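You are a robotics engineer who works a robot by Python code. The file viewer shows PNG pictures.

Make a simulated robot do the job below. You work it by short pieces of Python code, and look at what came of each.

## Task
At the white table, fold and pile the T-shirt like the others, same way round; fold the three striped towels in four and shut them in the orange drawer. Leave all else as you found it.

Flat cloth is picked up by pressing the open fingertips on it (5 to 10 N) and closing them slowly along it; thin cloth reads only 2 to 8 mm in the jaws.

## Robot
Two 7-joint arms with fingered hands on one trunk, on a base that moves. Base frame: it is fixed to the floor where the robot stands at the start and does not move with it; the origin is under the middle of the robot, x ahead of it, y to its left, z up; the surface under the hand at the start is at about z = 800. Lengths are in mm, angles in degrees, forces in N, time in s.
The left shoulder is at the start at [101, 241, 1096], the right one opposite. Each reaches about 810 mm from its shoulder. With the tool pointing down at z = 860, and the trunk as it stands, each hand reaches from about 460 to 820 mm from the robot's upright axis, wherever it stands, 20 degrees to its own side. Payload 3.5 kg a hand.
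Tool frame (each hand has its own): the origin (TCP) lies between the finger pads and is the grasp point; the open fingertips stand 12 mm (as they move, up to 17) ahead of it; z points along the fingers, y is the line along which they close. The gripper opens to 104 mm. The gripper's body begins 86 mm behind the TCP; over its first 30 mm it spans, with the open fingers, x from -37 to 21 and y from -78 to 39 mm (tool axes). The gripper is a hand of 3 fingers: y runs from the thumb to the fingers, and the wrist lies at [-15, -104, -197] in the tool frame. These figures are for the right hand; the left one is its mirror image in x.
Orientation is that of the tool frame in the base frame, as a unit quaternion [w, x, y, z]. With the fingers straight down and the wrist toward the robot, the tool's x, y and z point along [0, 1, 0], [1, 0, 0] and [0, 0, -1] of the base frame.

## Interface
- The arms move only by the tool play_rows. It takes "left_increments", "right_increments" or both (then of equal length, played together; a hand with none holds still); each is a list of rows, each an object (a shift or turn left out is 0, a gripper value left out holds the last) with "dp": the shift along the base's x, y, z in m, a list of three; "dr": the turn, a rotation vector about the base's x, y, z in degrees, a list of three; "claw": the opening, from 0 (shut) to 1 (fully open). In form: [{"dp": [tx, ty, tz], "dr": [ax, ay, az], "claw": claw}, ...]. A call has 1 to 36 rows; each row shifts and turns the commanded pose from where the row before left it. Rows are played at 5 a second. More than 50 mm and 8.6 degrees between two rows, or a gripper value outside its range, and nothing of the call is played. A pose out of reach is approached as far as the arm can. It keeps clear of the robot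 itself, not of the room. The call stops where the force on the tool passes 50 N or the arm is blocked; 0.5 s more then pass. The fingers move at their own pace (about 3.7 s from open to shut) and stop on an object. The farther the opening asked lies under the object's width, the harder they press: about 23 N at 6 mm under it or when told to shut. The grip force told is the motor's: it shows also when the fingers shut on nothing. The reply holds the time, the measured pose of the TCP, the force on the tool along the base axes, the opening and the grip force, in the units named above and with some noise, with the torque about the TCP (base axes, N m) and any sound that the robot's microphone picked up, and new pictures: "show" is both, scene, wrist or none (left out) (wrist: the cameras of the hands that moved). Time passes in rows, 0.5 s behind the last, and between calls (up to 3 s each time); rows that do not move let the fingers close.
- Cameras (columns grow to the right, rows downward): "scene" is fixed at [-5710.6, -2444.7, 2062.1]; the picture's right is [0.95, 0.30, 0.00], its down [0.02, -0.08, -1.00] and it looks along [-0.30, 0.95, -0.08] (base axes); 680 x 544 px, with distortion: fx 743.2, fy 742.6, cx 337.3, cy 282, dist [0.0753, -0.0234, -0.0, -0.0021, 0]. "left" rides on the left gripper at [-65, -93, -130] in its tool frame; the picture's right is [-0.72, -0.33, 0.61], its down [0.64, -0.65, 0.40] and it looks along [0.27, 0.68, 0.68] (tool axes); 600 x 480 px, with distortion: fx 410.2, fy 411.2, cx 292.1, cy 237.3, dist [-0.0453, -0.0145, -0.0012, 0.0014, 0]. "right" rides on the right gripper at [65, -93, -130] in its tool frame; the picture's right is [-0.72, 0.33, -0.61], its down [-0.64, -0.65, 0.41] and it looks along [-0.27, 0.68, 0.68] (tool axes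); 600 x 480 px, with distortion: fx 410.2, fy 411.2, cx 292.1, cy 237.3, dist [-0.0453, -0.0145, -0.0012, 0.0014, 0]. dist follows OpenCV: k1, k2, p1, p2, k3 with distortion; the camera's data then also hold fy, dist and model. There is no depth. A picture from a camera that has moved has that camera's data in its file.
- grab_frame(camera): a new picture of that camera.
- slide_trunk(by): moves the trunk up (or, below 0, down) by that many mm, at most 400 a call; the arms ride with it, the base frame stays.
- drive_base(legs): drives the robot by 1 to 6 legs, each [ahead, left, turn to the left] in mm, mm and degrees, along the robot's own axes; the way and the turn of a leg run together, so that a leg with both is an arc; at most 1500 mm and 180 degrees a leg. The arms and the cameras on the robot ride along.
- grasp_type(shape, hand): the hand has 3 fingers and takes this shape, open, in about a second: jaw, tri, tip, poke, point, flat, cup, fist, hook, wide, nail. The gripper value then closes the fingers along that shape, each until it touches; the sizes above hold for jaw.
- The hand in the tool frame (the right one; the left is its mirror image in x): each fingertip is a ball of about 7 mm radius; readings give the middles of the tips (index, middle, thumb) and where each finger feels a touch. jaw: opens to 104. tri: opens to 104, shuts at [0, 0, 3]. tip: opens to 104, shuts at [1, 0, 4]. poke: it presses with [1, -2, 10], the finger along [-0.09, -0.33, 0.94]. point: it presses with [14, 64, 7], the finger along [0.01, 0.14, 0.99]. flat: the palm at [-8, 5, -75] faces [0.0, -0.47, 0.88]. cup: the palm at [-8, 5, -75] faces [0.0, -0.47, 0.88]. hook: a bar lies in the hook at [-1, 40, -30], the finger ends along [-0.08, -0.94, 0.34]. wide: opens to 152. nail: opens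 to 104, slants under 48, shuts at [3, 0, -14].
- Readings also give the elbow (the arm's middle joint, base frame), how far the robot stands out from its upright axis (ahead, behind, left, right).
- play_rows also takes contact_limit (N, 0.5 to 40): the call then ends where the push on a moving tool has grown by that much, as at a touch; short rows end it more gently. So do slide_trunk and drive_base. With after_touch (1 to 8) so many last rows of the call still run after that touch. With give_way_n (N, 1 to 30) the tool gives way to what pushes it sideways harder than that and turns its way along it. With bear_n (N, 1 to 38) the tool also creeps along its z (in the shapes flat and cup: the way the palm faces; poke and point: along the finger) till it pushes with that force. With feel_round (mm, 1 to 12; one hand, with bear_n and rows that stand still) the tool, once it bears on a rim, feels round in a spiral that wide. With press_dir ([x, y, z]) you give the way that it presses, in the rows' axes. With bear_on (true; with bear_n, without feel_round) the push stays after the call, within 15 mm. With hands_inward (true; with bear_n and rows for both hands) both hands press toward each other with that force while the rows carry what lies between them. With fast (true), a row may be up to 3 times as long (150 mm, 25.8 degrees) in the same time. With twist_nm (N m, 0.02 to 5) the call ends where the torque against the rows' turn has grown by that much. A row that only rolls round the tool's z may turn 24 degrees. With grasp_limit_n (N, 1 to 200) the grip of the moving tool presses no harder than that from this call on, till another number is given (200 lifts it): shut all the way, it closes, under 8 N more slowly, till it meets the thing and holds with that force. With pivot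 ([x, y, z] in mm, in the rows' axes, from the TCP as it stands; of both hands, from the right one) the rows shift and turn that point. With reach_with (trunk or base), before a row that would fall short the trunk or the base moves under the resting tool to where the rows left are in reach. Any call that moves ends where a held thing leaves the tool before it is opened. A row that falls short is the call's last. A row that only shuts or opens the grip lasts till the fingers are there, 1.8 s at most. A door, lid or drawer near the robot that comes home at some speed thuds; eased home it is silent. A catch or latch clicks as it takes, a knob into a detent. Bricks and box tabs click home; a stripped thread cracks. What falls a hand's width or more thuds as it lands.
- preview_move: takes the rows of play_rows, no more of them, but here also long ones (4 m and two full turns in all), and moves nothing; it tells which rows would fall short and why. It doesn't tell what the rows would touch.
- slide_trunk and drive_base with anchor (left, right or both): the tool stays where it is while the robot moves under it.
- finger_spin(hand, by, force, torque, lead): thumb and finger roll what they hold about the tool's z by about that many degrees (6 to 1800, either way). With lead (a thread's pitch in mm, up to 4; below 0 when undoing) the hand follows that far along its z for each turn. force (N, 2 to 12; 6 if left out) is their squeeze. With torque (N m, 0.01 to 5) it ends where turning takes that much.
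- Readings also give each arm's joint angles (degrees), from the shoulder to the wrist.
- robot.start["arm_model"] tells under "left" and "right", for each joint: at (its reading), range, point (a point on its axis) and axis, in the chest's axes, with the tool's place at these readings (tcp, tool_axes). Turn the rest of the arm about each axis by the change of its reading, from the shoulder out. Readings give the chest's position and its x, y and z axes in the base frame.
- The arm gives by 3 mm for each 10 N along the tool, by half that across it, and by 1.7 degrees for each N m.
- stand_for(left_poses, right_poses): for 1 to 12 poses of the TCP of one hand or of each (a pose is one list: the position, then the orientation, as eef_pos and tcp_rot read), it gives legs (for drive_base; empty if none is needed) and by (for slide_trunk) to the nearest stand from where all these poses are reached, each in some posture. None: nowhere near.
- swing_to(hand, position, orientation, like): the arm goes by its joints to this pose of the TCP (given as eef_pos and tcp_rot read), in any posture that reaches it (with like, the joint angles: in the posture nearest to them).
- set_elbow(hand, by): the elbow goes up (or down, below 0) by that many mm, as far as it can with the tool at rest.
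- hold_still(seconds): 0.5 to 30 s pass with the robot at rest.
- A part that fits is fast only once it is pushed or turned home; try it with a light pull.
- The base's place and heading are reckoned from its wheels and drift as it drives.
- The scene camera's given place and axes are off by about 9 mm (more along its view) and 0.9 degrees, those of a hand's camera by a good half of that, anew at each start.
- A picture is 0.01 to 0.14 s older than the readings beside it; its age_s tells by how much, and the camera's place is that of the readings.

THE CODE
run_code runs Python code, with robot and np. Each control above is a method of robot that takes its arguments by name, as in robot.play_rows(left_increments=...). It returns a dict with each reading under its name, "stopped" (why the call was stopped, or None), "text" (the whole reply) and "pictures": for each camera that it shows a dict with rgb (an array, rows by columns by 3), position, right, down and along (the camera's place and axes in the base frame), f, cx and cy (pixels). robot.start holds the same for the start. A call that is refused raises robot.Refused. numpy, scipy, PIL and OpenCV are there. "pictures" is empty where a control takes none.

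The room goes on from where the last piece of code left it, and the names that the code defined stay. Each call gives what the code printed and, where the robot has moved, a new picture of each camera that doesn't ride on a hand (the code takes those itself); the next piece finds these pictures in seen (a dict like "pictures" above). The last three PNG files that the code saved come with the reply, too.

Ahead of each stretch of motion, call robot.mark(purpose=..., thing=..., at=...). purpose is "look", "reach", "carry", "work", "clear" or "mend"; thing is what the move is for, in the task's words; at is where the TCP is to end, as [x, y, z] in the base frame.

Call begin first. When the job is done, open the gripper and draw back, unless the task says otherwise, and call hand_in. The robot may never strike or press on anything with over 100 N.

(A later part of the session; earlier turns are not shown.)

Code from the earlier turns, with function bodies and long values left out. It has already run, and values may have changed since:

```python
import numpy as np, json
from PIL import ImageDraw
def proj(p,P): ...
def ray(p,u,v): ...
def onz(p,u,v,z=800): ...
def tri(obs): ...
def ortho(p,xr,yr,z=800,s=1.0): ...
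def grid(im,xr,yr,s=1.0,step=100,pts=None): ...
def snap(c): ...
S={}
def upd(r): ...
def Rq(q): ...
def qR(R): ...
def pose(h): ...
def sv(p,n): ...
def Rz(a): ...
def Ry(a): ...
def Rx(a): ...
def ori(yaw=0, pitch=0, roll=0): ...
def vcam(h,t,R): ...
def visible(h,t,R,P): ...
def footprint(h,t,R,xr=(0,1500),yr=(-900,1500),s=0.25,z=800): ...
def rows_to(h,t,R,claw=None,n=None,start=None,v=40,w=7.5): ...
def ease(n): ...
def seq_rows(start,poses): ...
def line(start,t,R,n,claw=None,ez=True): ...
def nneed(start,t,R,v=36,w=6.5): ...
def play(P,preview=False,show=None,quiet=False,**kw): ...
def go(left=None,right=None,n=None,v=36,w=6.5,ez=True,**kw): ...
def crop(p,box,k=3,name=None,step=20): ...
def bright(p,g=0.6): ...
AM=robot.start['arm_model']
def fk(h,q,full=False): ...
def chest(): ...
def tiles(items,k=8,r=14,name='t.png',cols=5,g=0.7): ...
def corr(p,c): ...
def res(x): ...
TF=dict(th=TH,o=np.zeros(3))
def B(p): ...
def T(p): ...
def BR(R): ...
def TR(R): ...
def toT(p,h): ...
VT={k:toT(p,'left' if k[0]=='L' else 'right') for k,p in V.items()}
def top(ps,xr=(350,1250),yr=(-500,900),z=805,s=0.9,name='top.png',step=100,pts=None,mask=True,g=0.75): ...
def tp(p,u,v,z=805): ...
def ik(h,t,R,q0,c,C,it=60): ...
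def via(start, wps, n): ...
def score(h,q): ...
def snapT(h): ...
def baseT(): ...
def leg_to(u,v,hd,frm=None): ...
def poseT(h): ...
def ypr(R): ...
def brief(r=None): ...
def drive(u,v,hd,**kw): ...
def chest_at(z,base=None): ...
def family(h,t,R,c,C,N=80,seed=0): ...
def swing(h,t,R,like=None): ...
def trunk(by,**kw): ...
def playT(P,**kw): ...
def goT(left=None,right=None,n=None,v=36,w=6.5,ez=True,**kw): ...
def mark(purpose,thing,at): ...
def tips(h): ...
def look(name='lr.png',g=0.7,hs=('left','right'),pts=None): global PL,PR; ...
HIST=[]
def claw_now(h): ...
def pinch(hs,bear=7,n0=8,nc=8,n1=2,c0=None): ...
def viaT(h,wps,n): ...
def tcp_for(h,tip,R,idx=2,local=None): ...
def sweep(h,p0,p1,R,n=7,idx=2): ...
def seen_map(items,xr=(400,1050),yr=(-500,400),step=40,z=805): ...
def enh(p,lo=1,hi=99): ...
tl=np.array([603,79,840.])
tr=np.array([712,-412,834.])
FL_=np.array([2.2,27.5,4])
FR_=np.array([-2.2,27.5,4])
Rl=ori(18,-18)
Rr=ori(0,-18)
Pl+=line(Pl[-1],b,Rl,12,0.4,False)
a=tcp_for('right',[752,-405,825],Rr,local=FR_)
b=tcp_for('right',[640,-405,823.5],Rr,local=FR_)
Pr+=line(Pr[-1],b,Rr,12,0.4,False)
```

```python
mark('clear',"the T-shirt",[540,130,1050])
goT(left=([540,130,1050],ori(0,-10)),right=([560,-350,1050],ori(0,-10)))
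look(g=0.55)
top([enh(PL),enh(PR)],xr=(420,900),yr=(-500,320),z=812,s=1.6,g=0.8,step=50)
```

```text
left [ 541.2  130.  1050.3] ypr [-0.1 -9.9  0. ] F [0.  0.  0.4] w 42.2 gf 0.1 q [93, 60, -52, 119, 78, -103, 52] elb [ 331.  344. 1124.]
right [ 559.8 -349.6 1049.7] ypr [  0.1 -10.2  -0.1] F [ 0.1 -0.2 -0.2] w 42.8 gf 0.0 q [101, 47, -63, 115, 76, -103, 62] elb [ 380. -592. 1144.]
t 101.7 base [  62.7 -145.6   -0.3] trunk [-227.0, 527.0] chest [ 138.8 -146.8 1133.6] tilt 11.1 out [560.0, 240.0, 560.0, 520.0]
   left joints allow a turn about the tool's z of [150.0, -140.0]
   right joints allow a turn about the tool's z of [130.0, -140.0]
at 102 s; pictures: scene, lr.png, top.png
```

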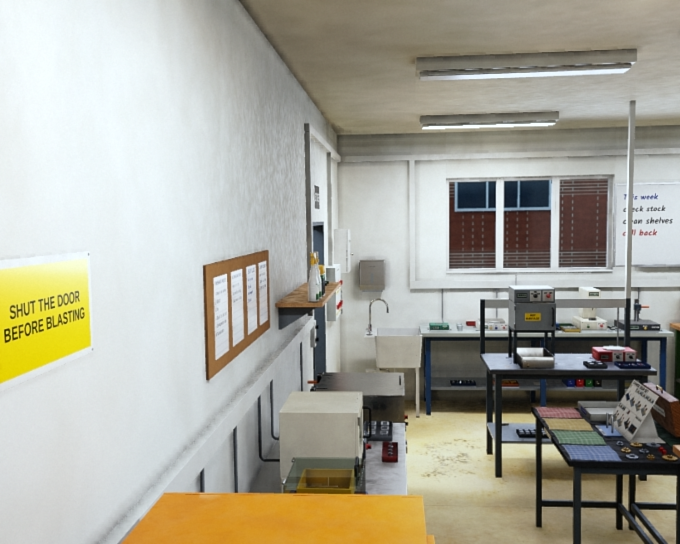

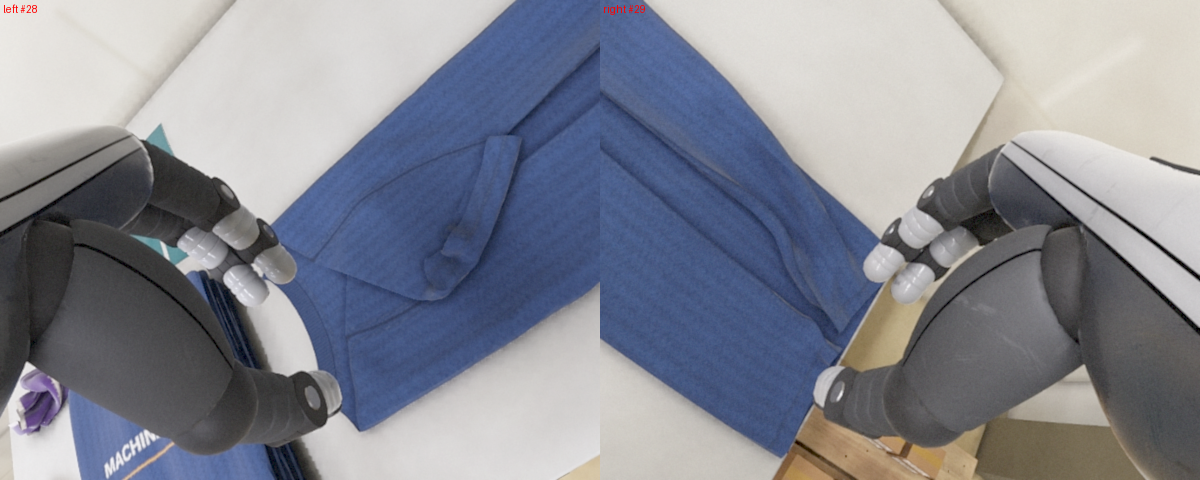

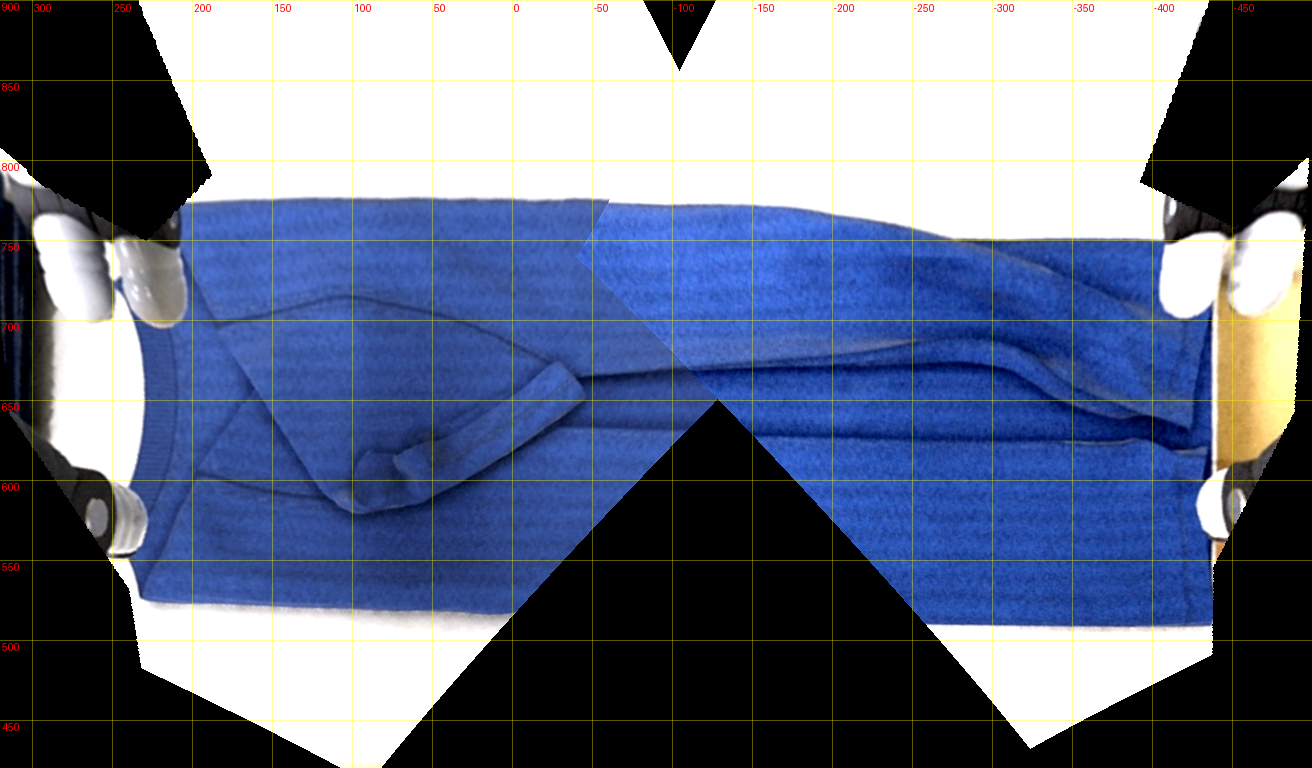

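```python
Rl=ori(22,-18);Rr=ori(0,-18)
a=tcp_for('left',[682,22,826.5],Rl,local=FL_);b=tcp_for('left',[585,-32,825.5],Rl,local=FL_)
Pl=via(poseT('left'),[(a+[-8,6,40],Rl,0.4),(a,Rl,0.4)],9);Pl+=line(Pl[-1],b,Rl,11,0.4,False)
a=tcp_for('right',[722,-270,824],Rr,local=FR_);b=tcp_for('right',[625,-270,821.5],Rr,local=FR_)
Pr=via(poseT('right'),[(a+[-8,-5,40],Rr,0.4),(a,Rr,0.4)],9);Pr+=line(Pr[-1],b,Rr,11,0.4,False)
Pl+=line(Pl[-1],[570,40,960],ori(0,-10),5);Pr+=line(Pr[-1],[580,-330,960],ori(0,-10),5)
playT({'left':Pl,'right':Pr},preview=True)
mark('work',"the T-shirt: smooth the flap and cuff",Pr[-1][0])
r=playT({'left':Pl,'right':Pr})
look(g=0.55)
top([enh(PL),enh(PR)],xr=(420,900),yr=(-500,320),z=812,s=1.6,g=0.8,step=50)
```

```text
every row is in reach
left fingertips at the last pose, as now bent (base frame): [[574.0, 165.0, 951.0], [570.0, 182.0, 951.0], [518.0, 159.0, 962.0]]
right fingertips at the last pose, as now bent (base frame): [[664.0, -180.0, 952.0], [668.0, -197.0, 953.0], [611.0, -199.0, 963.0]]
left [568.7  38.9 960. ] ypr [-0.2 -9.8 -0.2] F [0.4 0.2 0.3] w 42.2 gf 0.1 q [86, 46, -63, 119, 63, -98, 64] elb [ 382.  293. 1083.]
right [ 579.6 -330.8  960.7] ypr [  0.1 -10.    0.1] F [-0.3 -0.  -0.1] w 42.8 gf 0.1 q [92, 46, -70, 116, 65, -94, 64] elb [ 385. -586. 1103.]
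t 107.2 base [  62.7 -145.6   -0.3] trunk [-227.0, 527.0] chest [ 138.7 -146.8 1133.5] tilt 11.1 out [580.0, 240.0, 510.0, 510.0]
   left joints allow a turn about the tool's z of [200.0, -140.0]
   right joints allow a turn about the tool's z of [140.0, -160.0]
at 107 s; pictures: scene, lr.png, top.png
```

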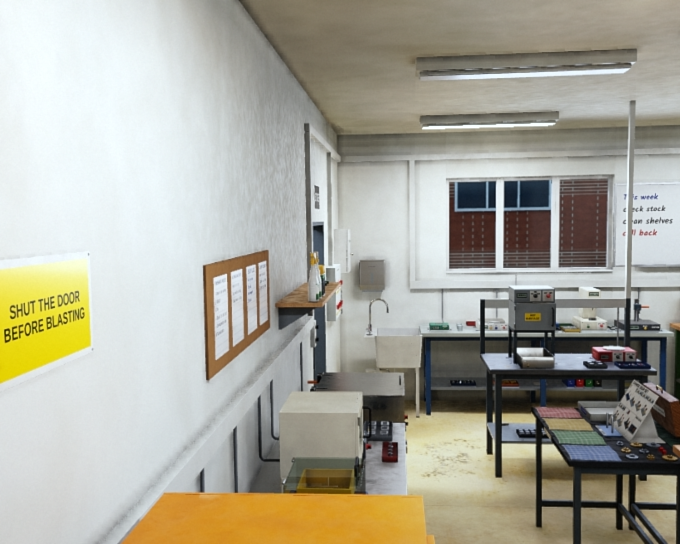

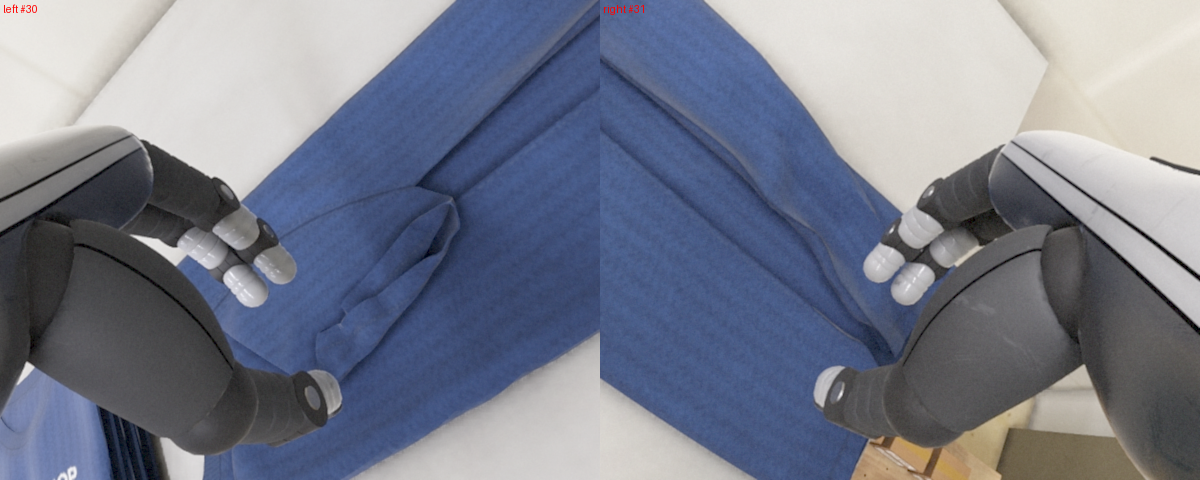

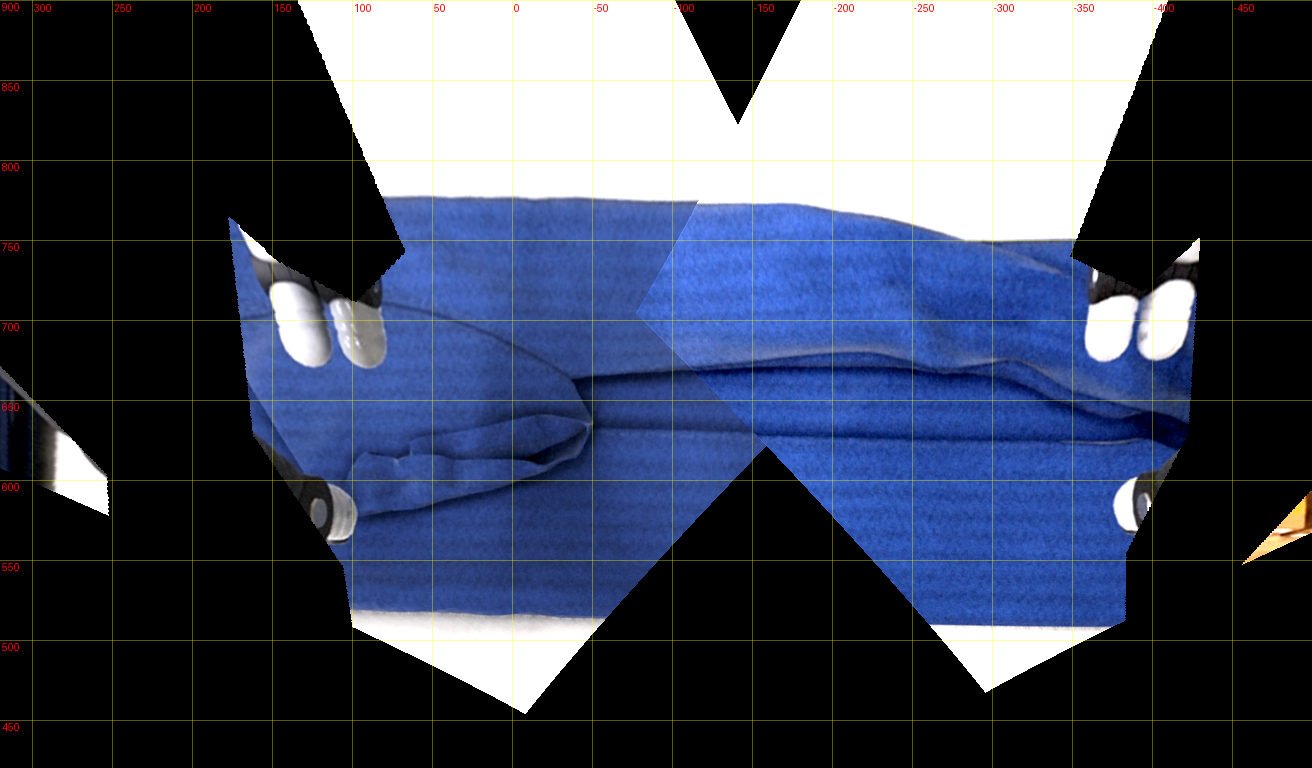

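```python
p=VT['R3'];I=crop(bright(p,0.7),(200,240,600,480),3,None)
D=ImageDraw.Draw(I)
for u in(400,200,0,-200,-400):
  for v in(660,900):
    for z in(780,1000):
        a,b=proj(p,np.array([u,v,z],float));D.text(((a-200)*3,(b-240)*3),f'+{u},{v},{z}',fill='red')
I.save('a.png')
crop(bright(VT['L2'],0.8),(0,280,480,480),2.5,'b.png')
top([VT['L2']],xr=(-100,600),yr=(450,1500),z=780,s=1,mask=False)
```

```text
at 107 s; pictures: a.png, b.png, top.png
```

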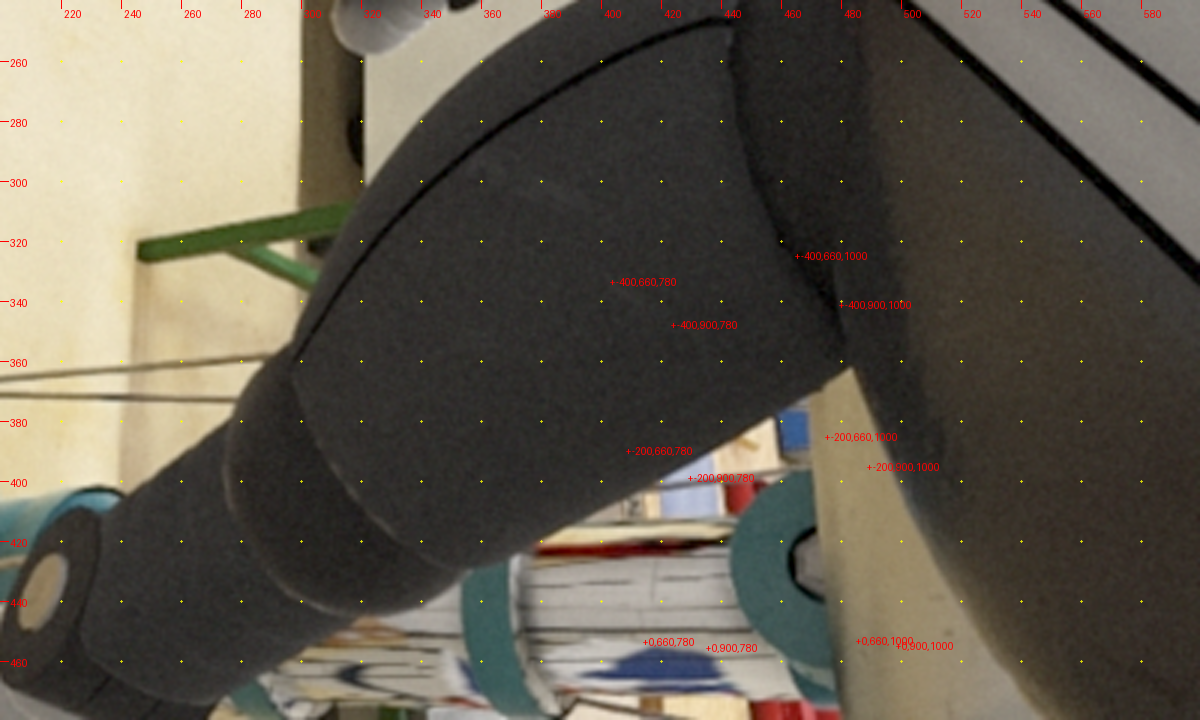

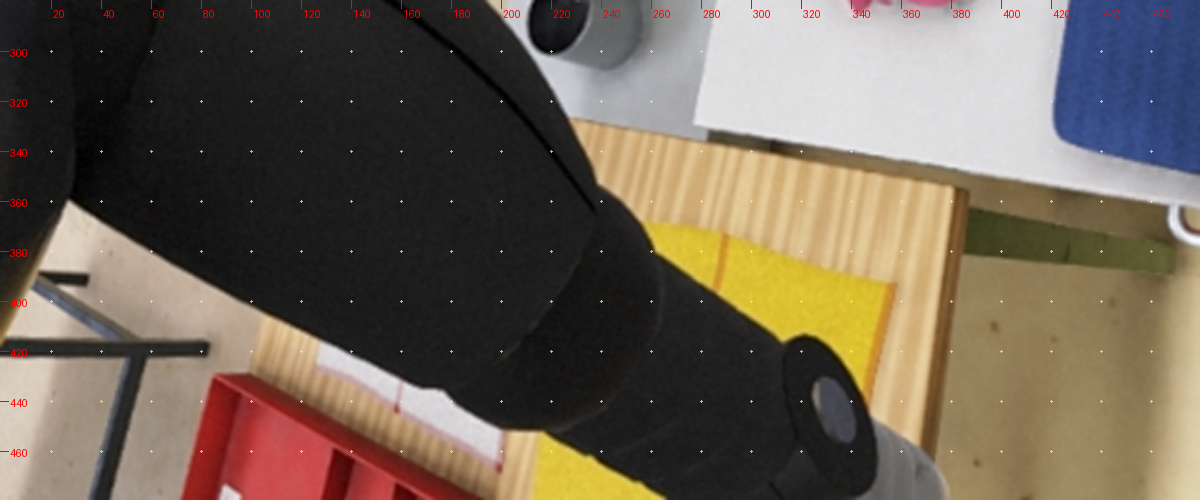

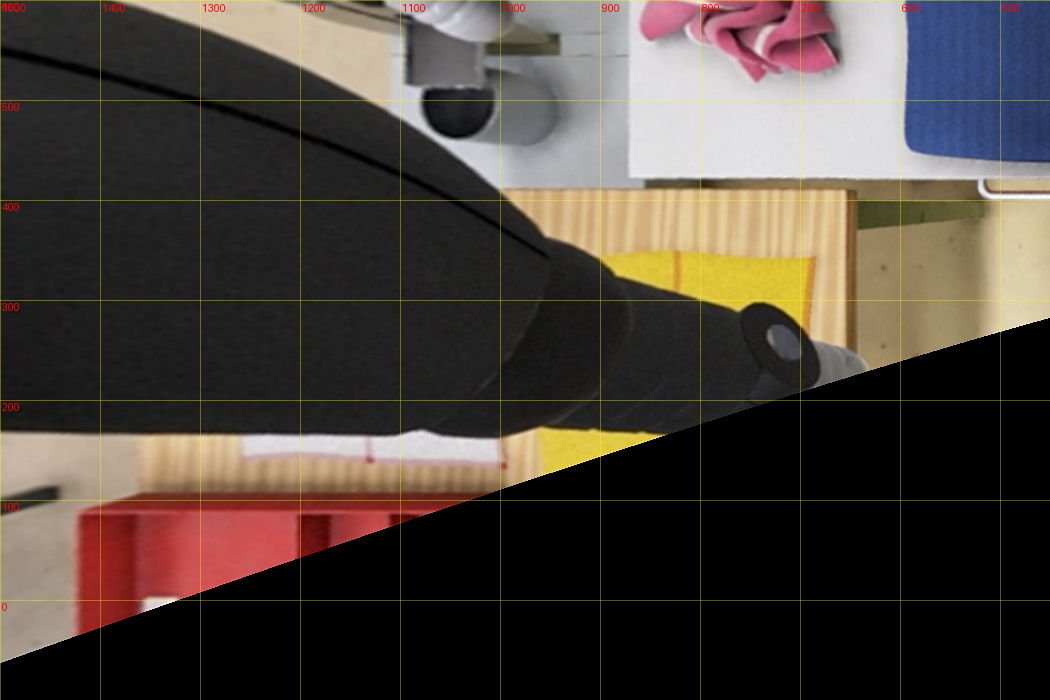

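```python
def best_ik(h,t,R,c,C,seeds=None,elmin=940):
    lim=np.array(AM[h]['range']);best=(-99,None,None)
    if seeds is None:seeds=[[60,35,-40,90,35,-80,30],[85,45,-85,90,50,-60,60],[40,15,-10,90,10,-80,0],[90,30,-70,80,60,-80,-40],[80,30,-60,80,20,-80,110]]
    for s in seeds:
        q,e,el=ik(h,t,R,s,c,C,40)
        m=np.minimum(q-lim[:,0],lim[:,1]-q).min() if e<1 else -e
        if el[2]<elmin and m>0:m=min(m,1)
        if m>best[0]:best=(m,q,el)
    return best
gl=np.array([746,197,815.]);gr=np.array([554,203,815.])
res_=[]
for b in[(u,v,hd) for u in(100,160,200) for v in(200,280,360) for hd in(0,-20,-40)]:
    c,C=chest_at(1150,b)
    ml=best_ik('left',gl,ori(-110),c,C);mr=best_ik('right',gr,ori(-70),c,C)
    res_.append((min(ml[0],mr[0]),b,ml,mr))
res_.sort(key=lambda a:-a[0])
for m,b,ml,mr in res_[:12]:print(round(m),b,ml[1].round(),ml[2].round(),mr[1].round(),mr[2].round())
```

```text
6 (200, 360, -20) [ 84.  19. -87.  63. 108. -57. -57.] [ 653.  526. 1064.] [  93.   -1. -111.  109.   65. -109.  163.] [ 489.   30. 1099.]
6 (160, 280, -20) [ 83.  28. -84.  63. 112. -62. -67.] [ 614.  497. 1065.] [  90.  -16. -108.   87.   66. -109.  155.] [ 456.   31. 1089.]
6 (200, 280, -20) [ 83.  34. -88.  77. 109. -56. -58.] [ 652.  524. 1069.] [  92.  -16. -110.   96.   70. -109.  165.] [ 498.   29. 1098.]
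6 (160, 360, -20) [ 86.  12. -89.  44. 117. -61. -70.] [ 609.  490. 1072.] [  90.   -1. -107.  100.   61. -109.  153.] [ 447.   32. 1086.]
5 (100, 280, -20) [ 76.   6. -26.  24.  63. -85. -87.] [ 538.  395. 1049.] [  83.  -18.  -99.   71.   52. -110.  139.] [ 389.   46. 1061.]
5 (200, 360, -40) [ 82.  55. -90.  92. 105. -46. -45.] [ 712.  546. 1086.] [  84.  -18. -104.   90.   51. -110.  139.] [ 392.   44. 1061.]
-3 (160, 360, -40) [ 80.  52. -85.  81. 110. -52. -54.] [ 672.  532. 1078.] [  75.  -20.  -95.   80.   37. -112.  125.] [ 344.   61. 1027.]
-8 (160, 200, 0) [ 82. -12. -33.  11.  65. -84. -96.] [ 531.  363. 1077.] [  90.   -8. -106.   90.   74. -112.  169.] [ 535.   28. 1086.]
-21 (200, 360, 0) [ 85. -20. -90.  22. 117. -63. -79.] [ 550.  470. 1074.] [   1.  -20.  -29.  128.  -67. -112.   61.] [266. 236. 867.]
-23 (100, 360, -20) [ 79.   3. -52.  25.  84. -74. -80.] [ 523.  411. 1088.] [  84.   -3.  -98.   85.   50. -110.  137.] [ 384.   48. 1060.]
-24 (160, 280, 0) [ 79. -12. -58.  25.  85. -76. -83.] [ 515.  395. 1087.] [  90.    8. -106.  107.   71. -112.  169.] [ 543.   24. 1086.]
-27 (200, 280, 0) [ 84.  -9. -85.  31. 112. -70. -80.] [ 569.  445. 1067.] [  -0.  -20.  -41.  120.  -68. -112.   74.] [259. 160. 870.]
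at 107 s; pictures: none, as the robot has not moved
```

```python
res_=[]
for z in(1220,1300,1380):
  for b in[(u,v,hd) for u in(140,200) for v in(220,300,370) for hd in(-10,-25,-40)]:
    c,C=chest_at(z,b)
    ml=best_ik('left',gl,ori(-110),c,C,[[83,28,-84,63,112,-62,-67],[60,30,-30,60,60,-70,-70]])
    if ml[0]<0:continue
    mr=best_ik('right',gr,ori(-65),c,C,[[90,0,-107,100,61,-100,150],[50,10,-60,80,30,-90,120],[80,30,-100,80,60,-90,130]])
    res_.append((min(ml[0],mr[0]),z,b,ml,mr))
res_.sort(key=lambda a:-a[0])
for m,z,b,ml,mr in res_[:14]:print(round(m),z,b,ml[1].round(),ml[2].round(),mr[1].round(),mr[2].round())
```

```text
18 1220 (200, 370, -25) [ 73.  16. -86.  46. 111. -54. -70.] [ 629.  496. 1102.] [  83.   -4. -118.   96.   53.  -97.  150.] [ 434.   48. 1136.]
9 1220 (200, 300, -25) [ 71.  30. -87.  63. 111. -53. -68.] [ 638.  502. 1104.] [  73.  -13. -111.   86.   48. -106.  146.] [ 430.   32. 1097.]
8 1300 (200, 370, -40) [ 58.  28. -82.  42. 118. -47. -80.] [ 634.  474. 1148.] [ 44. -15. -93.  61.  10. -91. 111.] [ 285.  125. 1091.]
8 1220 (200, 220, -10) [ 73.  15. -86.  45. 113. -63. -83.] [ 581.  447. 1101.] [  77.  -15. -114.   84.   61. -105.  162.] [ 497.   31. 1114.]
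7 1220 (200, 370, -40) [ 70.  45. -87.  74. 109. -44. -57.] [ 686.  526. 1115.] [  75.  -16. -112.   82.   44.  -97.  133.] [ 362.   65. 1107.]
6 1220 (140, 300, -25) [ 64.  11. -34.  29.  71. -76. -86.] [ 554.  417. 1077.] [  55.  -16.  -86.   70.   15. -109.  118.] [ 333.   64. 1032.]
-4 1220 (140, 370, -40) [ 70.  37. -82.  52. 116. -54. -73.] [ 623.  488. 1109.] [ 58. -20. -90.  64.  17. -98. 109.] [ 281.  108. 1049.]
-10 1220 (200, 300, -40) [ 67.  56. -87.  84. 111. -43. -61.] [ 681.  518. 1126.] [  46.  -20.  -90.   77.    6. -110.  111.] [ 310.   64. 1008.]
-16 1220 (200, 220, -25) [ 69.  44. -86.  73. 112. -53. -72.] [ 629.  492. 1111.] [  57.  -20.  -99.   77.   28. -112.  135.] [ 398.    5. 1042.]
-19 1300 (200, 300, -40) [ 32.  30. -27.  58.  75. -68. -76.] [ 590.  466. 1082.] [ 33. -20. -85.  60.  -5. -93. 107.] [ 281.   88. 1083.]
-33 1300 (200, 220, -25) [ 58.  27. -83.  41. 119. -56. -92.] [ 593.  427. 1148.] [  32.  -20.  -82.   59.   -5. -101.  118.] [ 341.   32. 1090.]
-47 1220 (140, 220, -25) [ 71.  33. -82.  48. 117. -63. -85.] [ 578.  438. 1107.] [  50.  -20.  -85.   67.   11. -111.  121.] [ 350.   -0. 1058.]
-54 1220 (140, 300, -40) [ 67.  50. -82.  64. 118. -53. -75.] [ 624.  485. 1117.] [  57.  -20.  -95.   68.   19. -102.  116.] [ 249.   64. 1007.]
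-70 1220 (200, 220, -40) [ 63.  69. -86.  90. 117. -42. -71.] [ 663.  498. 1145.] [  33.  -20.  -87.   79.   -8. -112.  107.] [ 307.  -14. 1005.]
at 107 s; pictures: none, as the robot has not moved
```

```python
mark('reach',"the T-shirt's shoulders",[650,200,830])
drive(195,362,-25)
trunk(86)
look(g=0.55)
top([PR,PL],xr=(400,1250),yr=(-500,700),z=805,s=1,g=0.6,step=50)
```

```text
left [730.2 316.  959.6] ypr [-24.7  -9.9  -0.2] F [ 0.3 -0.1  0.2] w 42.2 gf 0.1 q [86, 46, -63, 119, 63, -98, 64] elb [ 666.  624. 1082.]
right [585.6 -23.8 960.4] ypr [-24.6 -10.1   0.1] F [ 0.   0.1 -0.2] w 42.8 gf 0.1 q [92, 46, -70, 115, 65, -94, 64] elb [ 303. -175. 1102.]
t 110.5 base [195.8 356.6 -24.9] trunk [-228.0, 527.0] chest [ 261.3  327.  1133.6] tilt 11.1 out [580.0, 240.0, 510.0, 510.0]
left [ 730.5  316.3 1044.4] ypr [-24.7  -9.7  -0.3] F [0.5 0.5 0.3] w 42.2 gf 0.1 q [70, 38, -47, 112, 53, -106, 54] elb [ 639.  601. 1120.]
right [ 586.4  -24.2 1045.5] ypr [-24.6 -10.2   0. ] F [-0.5  0.   0.4] w 42.8 gf 0.2 q [73, 37, -50, 108, 54, -104, 53] elb [ 304. -136. 1130.]
t 112.2 base [196.  357.  -24.9] trunk [-314.0, 441.0] chest [ 237.4  338.4 1218.7] tilt 6.8 out [580.0, 240.0, 480.0, 480.0]
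at 112 s; pictures: scene, lr.png, top.png
```

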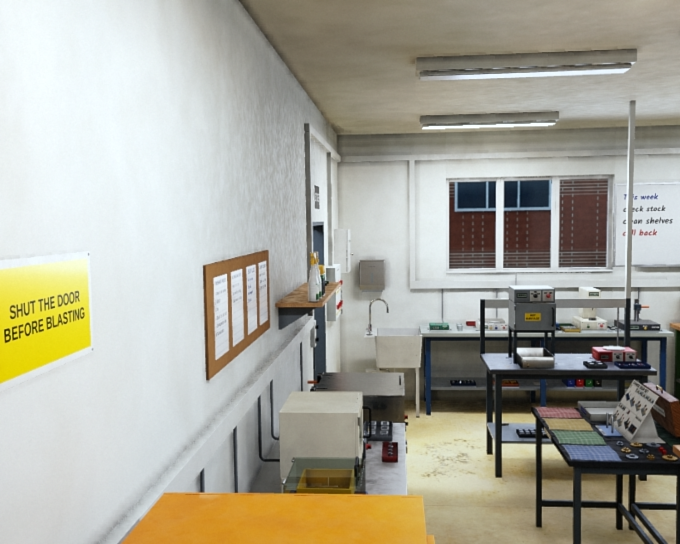

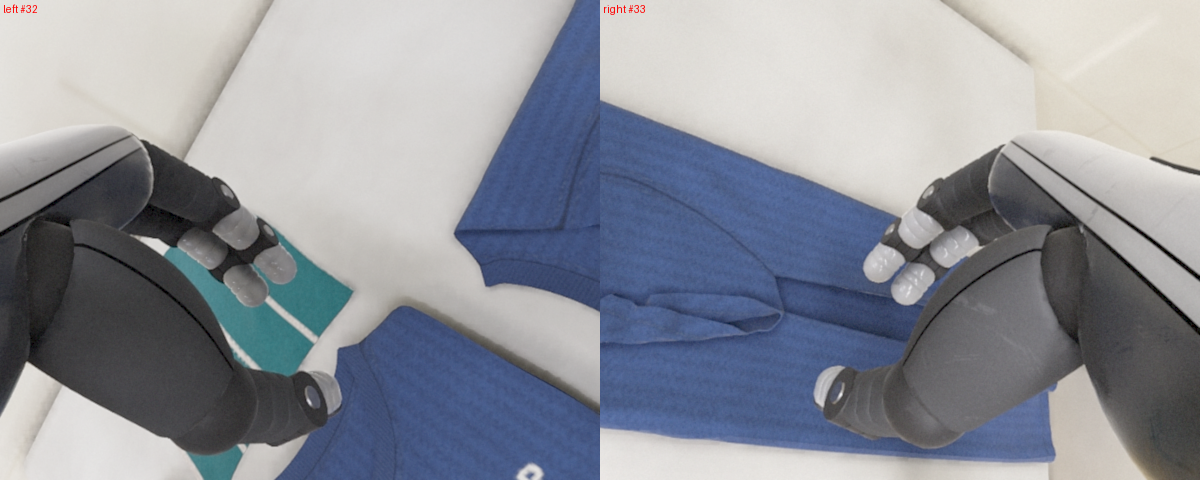

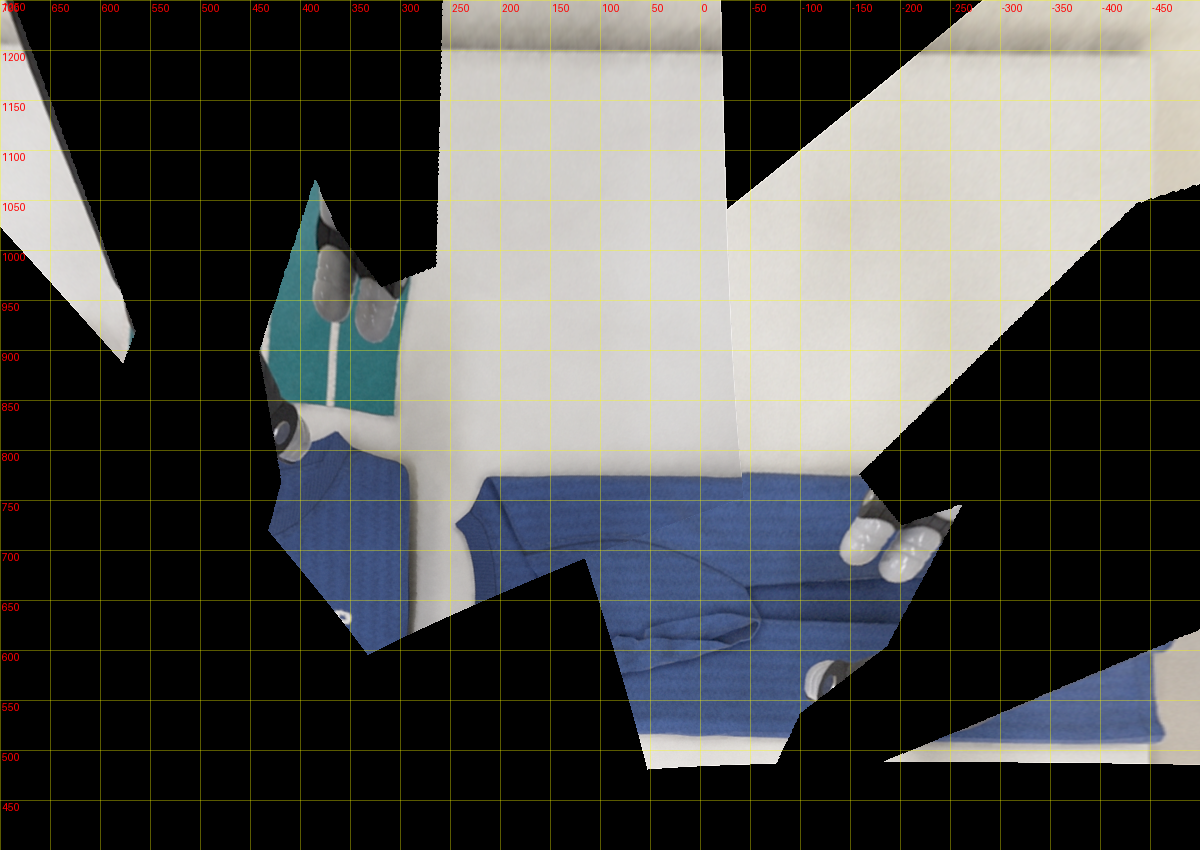

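```python
def shiftT(du,dv,dth=0,about=(700,200)):
    # things seen at p are truly at p+(du,dv) (turned by dth about 'about')
    a=np.array([about[0],about[1],0.]);Ba=B(a)
    TF['th']-=dth;TF['o']=np.zeros(3);TF['o']=Ba-B(a+[du,dv,0])
shiftT(-2,10)
n=14
Pl=viaT('left',[([745,212,900],ori(-100,-2),0.38),([742.5,198,834],ori(-110),0.38)],n)
Pr=viaT('right',[([558,180,900],ori(-62,-2),0.38),([556.5,205,834],ori(-67),0.38)],n)
r=playT({'left':Pl,'right':Pr},preview=True)
print([round(np.linalg.norm(a['dr']),1) for a in seq_rows(poseT('left'),Pl)])
```

```text
every row is in reach
left fingertips at the last pose, as now bent (base frame): [[674.0, 322.0, 831.0], [691.0, 320.0, 831.0], [687.0, 378.0, 832.0]]
right fingertips at the last pose, as now bent (base frame): [[521.0, 296.0, 831.0], [508.0, 286.0, 832.0], [483.0, 339.0, 832.0]]
[np.float64(4.0), np.float64(4.9), np.float64(5.8), np.float64(6.6), np.float64(7.2), np.float64(7.6), np.float64(7.9), np.float64(7.9), np.float64(7.6), np.float64(7.2), np.float64(6.6), np.float64(5.2), np.float64(4.1), np.float64(3.3)]
at 112 s; pictures: scene
```

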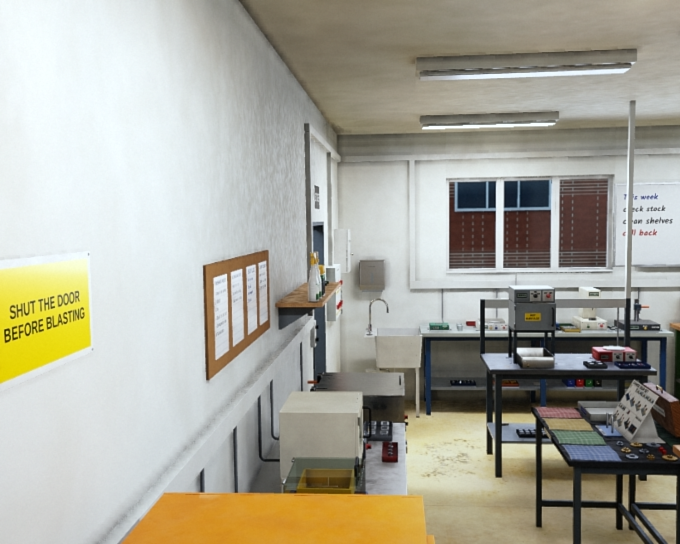

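```python
r=playT({'left':Pl,'right':Pr})
tp_=np.vstack([tips('left'),tips('right')]);print(tp_)
look(g=0.55,pts=np.c_[tp_[:,:2],np.full(6,809)])
top([PR,PL],xr=(450,850),yr=(-50,350),z=808,s=2,g=0.5,step=50,mask=False,pts=tp_)
```

```text
left [741.9 197.9 835.6] ypr [-109.9   -0.3   -0.1] F [-0.3 -0.   0.4] w 39.9 gf 0.1 q [62, 14, -53, 52, 80, -70, -64] elb [ 606.  497. 1062.]
right [556.3 205.4 835.2] ypr [-67.    0.1   0.1] F [ 0.1 -0.3  0.6] w 40.1 gf 0.0 q [76, -2, -106, 96, 46, -108, 144] elb [ 420.   38. 1104.]
t 115.6 base [193.9 367.  -24.9] trunk [-314.0, 441.0] chest [ 234.5  348.8 1219.5] tilt 6.7 out [620.0, 240.0, 370.0, 300.0]
   left joints allow a turn about the tool's z of [20.0, -90.0]
   right joints allow a turn about the tool's z of [40.0, -250.0]
[[727.1 174.2 831.1]
 [742.9 169.3 831.4]
 [751.4 224.3 832.5]
 [572.6 183.3 831.1]
 [556.9 176.2 831.2]
 [545.6 230.8 834. ]]
at 116 s; pictures: scene, lr.png, top.png
```

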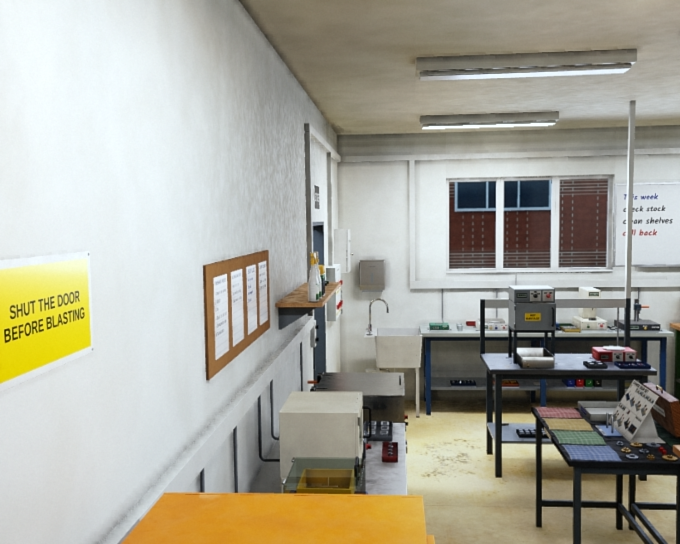

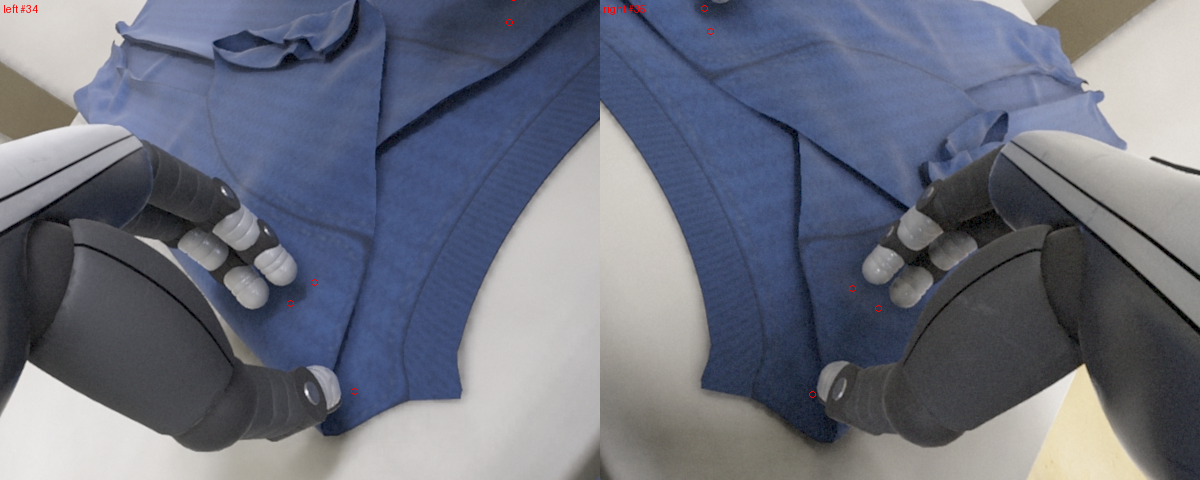

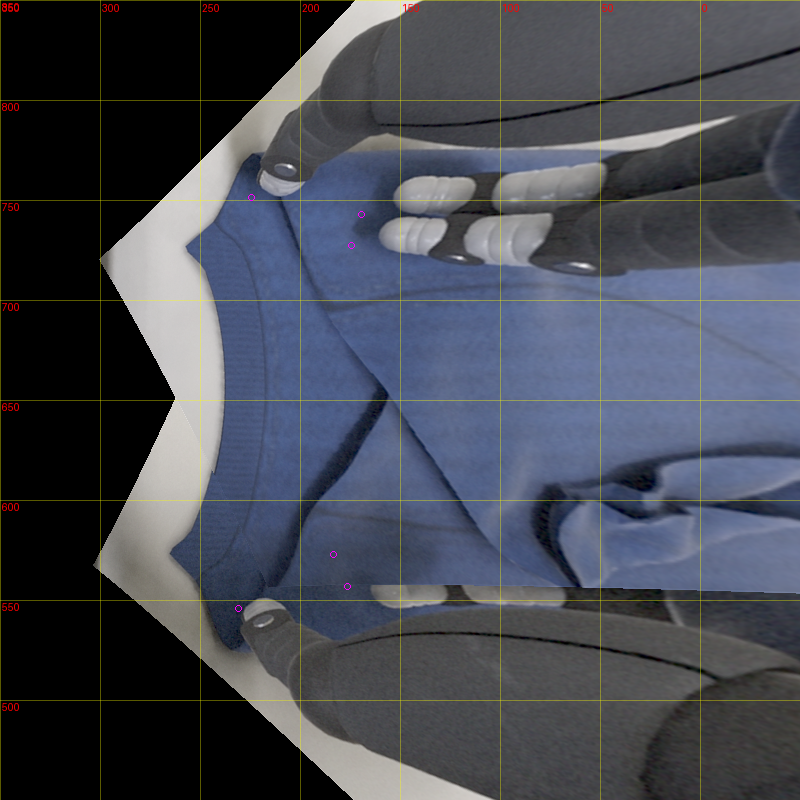

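```python
r=pinch(['left','right'],bear=8,n0=9,nc=7)
look(g=0.55)
```

```text
left [741.9 196.2 812.8] ypr [-109.8    0.1    0. ] F [ 1.2 -1.  10. ] w 6.9 gf 23.0 q [61, 12, -52, 47, 80, -68, -68] elb [ 601.  488. 1056.]
right [556.8 205.8 813.6] ypr [-66.9   0.5   0.4] F [-0.1 -0.5  8.6] w 8.8 gf 22.8 q [74, -2, -108, 93, 43, -106, 144] elb [ 416.   43. 1092.]
t 120.5 base [194.  367.  -24.9] trunk [-314.0, 441.0] chest [ 233.8  349.  1219.5] tilt 6.7 out [620.0, 240.0, 360.0, 300.0]
   left_mean force [-0.53, -0.5, 5.35]
   right_mean force [0.49, -0.87, 4.93]
   left joints allow a turn about the tool's z of [10.0, -90.0]
   right joints allow a turn about the tool's z of [50.0, -250.0]
at 121 s; pictures: scene, lr.png
```

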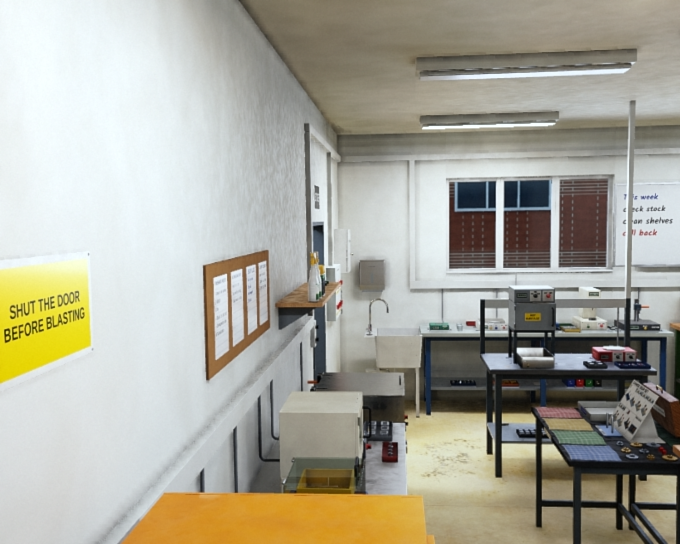

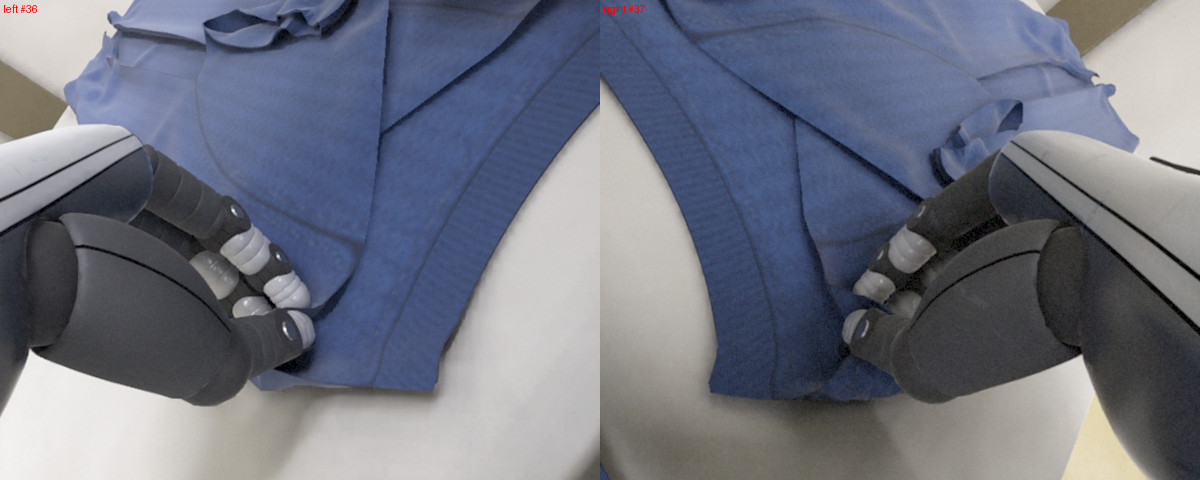

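```python
crop(enh(PL),(220,220,460,420),4,'a.png');crop(enh(PR),(90,220,330,420),4,'b.png');print(S['left_fingertips'],S['right_fingertips'])
```

```text
[[-6.2, 8.5, 2.9], [10.7, 6.2, 1.5], [-0.9, -4.1, 1.3]] [[5.3, 10.2, 3.1], [-9.8, 10.6, 3.1], [1.9, -5.2, 1.2]]
at 121 s; pictures: a.png, b.png
```

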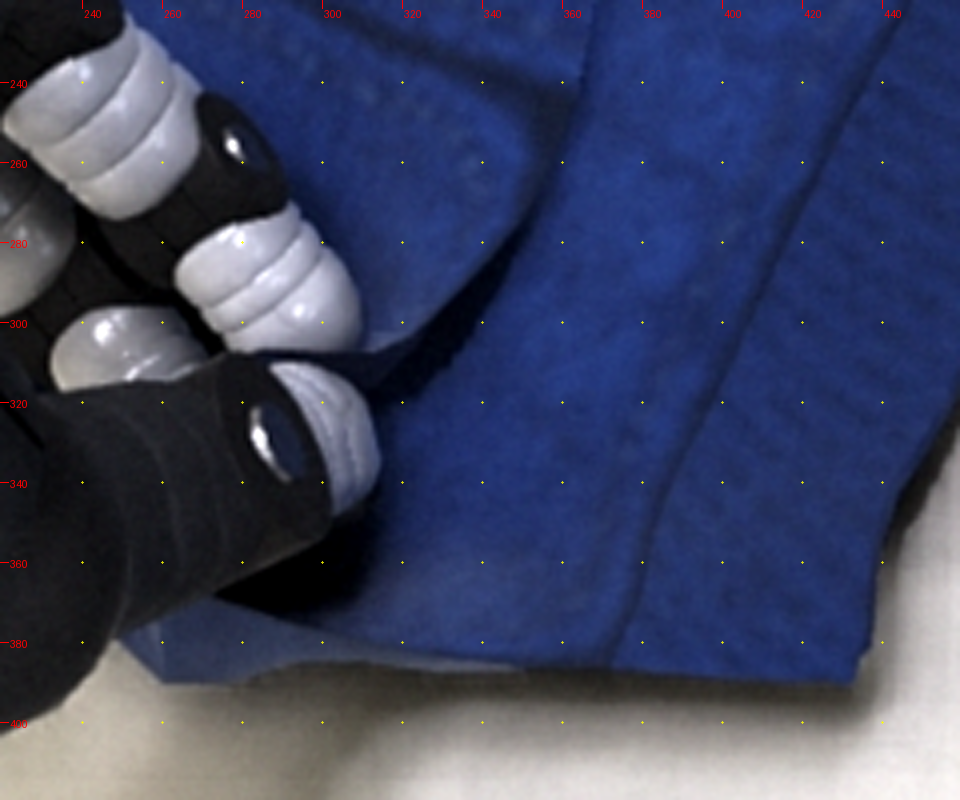

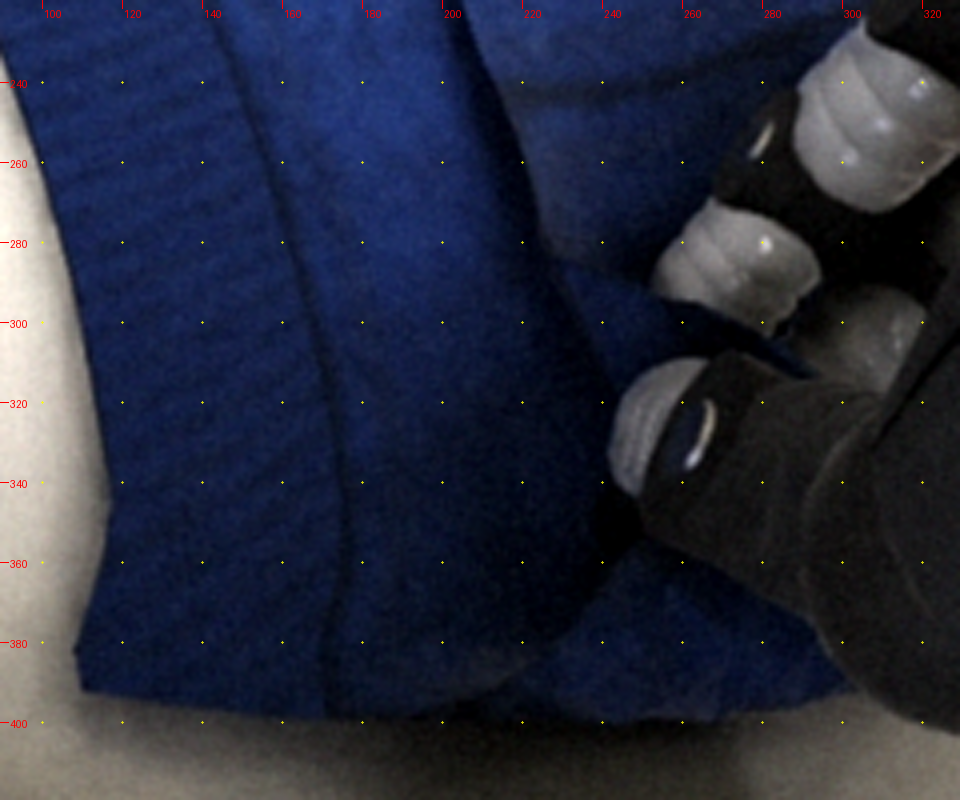

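```python
mark('carry',"the T-shirt onto the pile",[745,438,890])
Pl=viaT('left',[([742,192,850],ori(-110,-3),0),([743,165,935],ori(-110,-15),0)],8)
Pr=viaT('right',[([557,201,850],ori(-67,-3),0),([556,174,935],ori(-67,-15),0)],8)
r=playT({'left':Pl,'right':Pr},preview=True)
if 'every row' in r['text']:
    playT({'left':Pl,'right':Pr});look(g=0.55)
```

```text
every row is in reach
left fingertips at the last pose, as now bent (base frame): [[684.0, 312.0, 925.0], [701.0, 311.0, 927.0], [691.0, 324.0, 930.0]]
right fingertips at the last pose, as now bent (base frame): [[516.0, 279.0, 925.0], [503.0, 271.0, 926.0], [505.0, 288.0, 931.0]]
left [743.3 167.6 930.3] ypr [-110.1  -15.4    0.2] F [-0.4  0.3  0. ] w 1.9 gf 22.3 q [77, 5, -59, 49, 72, -83, -49] elb [ 618.  439. 1129.]
right [555.3 174.2 931.5] ypr [-67.1 -15.3  -0.3] F [-0.  -0.1 -0.7] w 7.1 gf 23.0 q [90, 13, -96, 108, 67, -101, 137] elb [ 406.  -38. 1177.]
t 122.7 base [194.  367.  -24.9] trunk [-314.0, 441.0] chest [ 234.8  348.9 1219.9] tilt 6.7 out [640.0, 240.0, 320.0, 330.0]
   left joints allow a turn about the tool's z of [10.0, -70.0]
   right joints allow a turn about the tool's z of [50.0, -100.0]
at 123 s; pictures: scene, lr.png
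```

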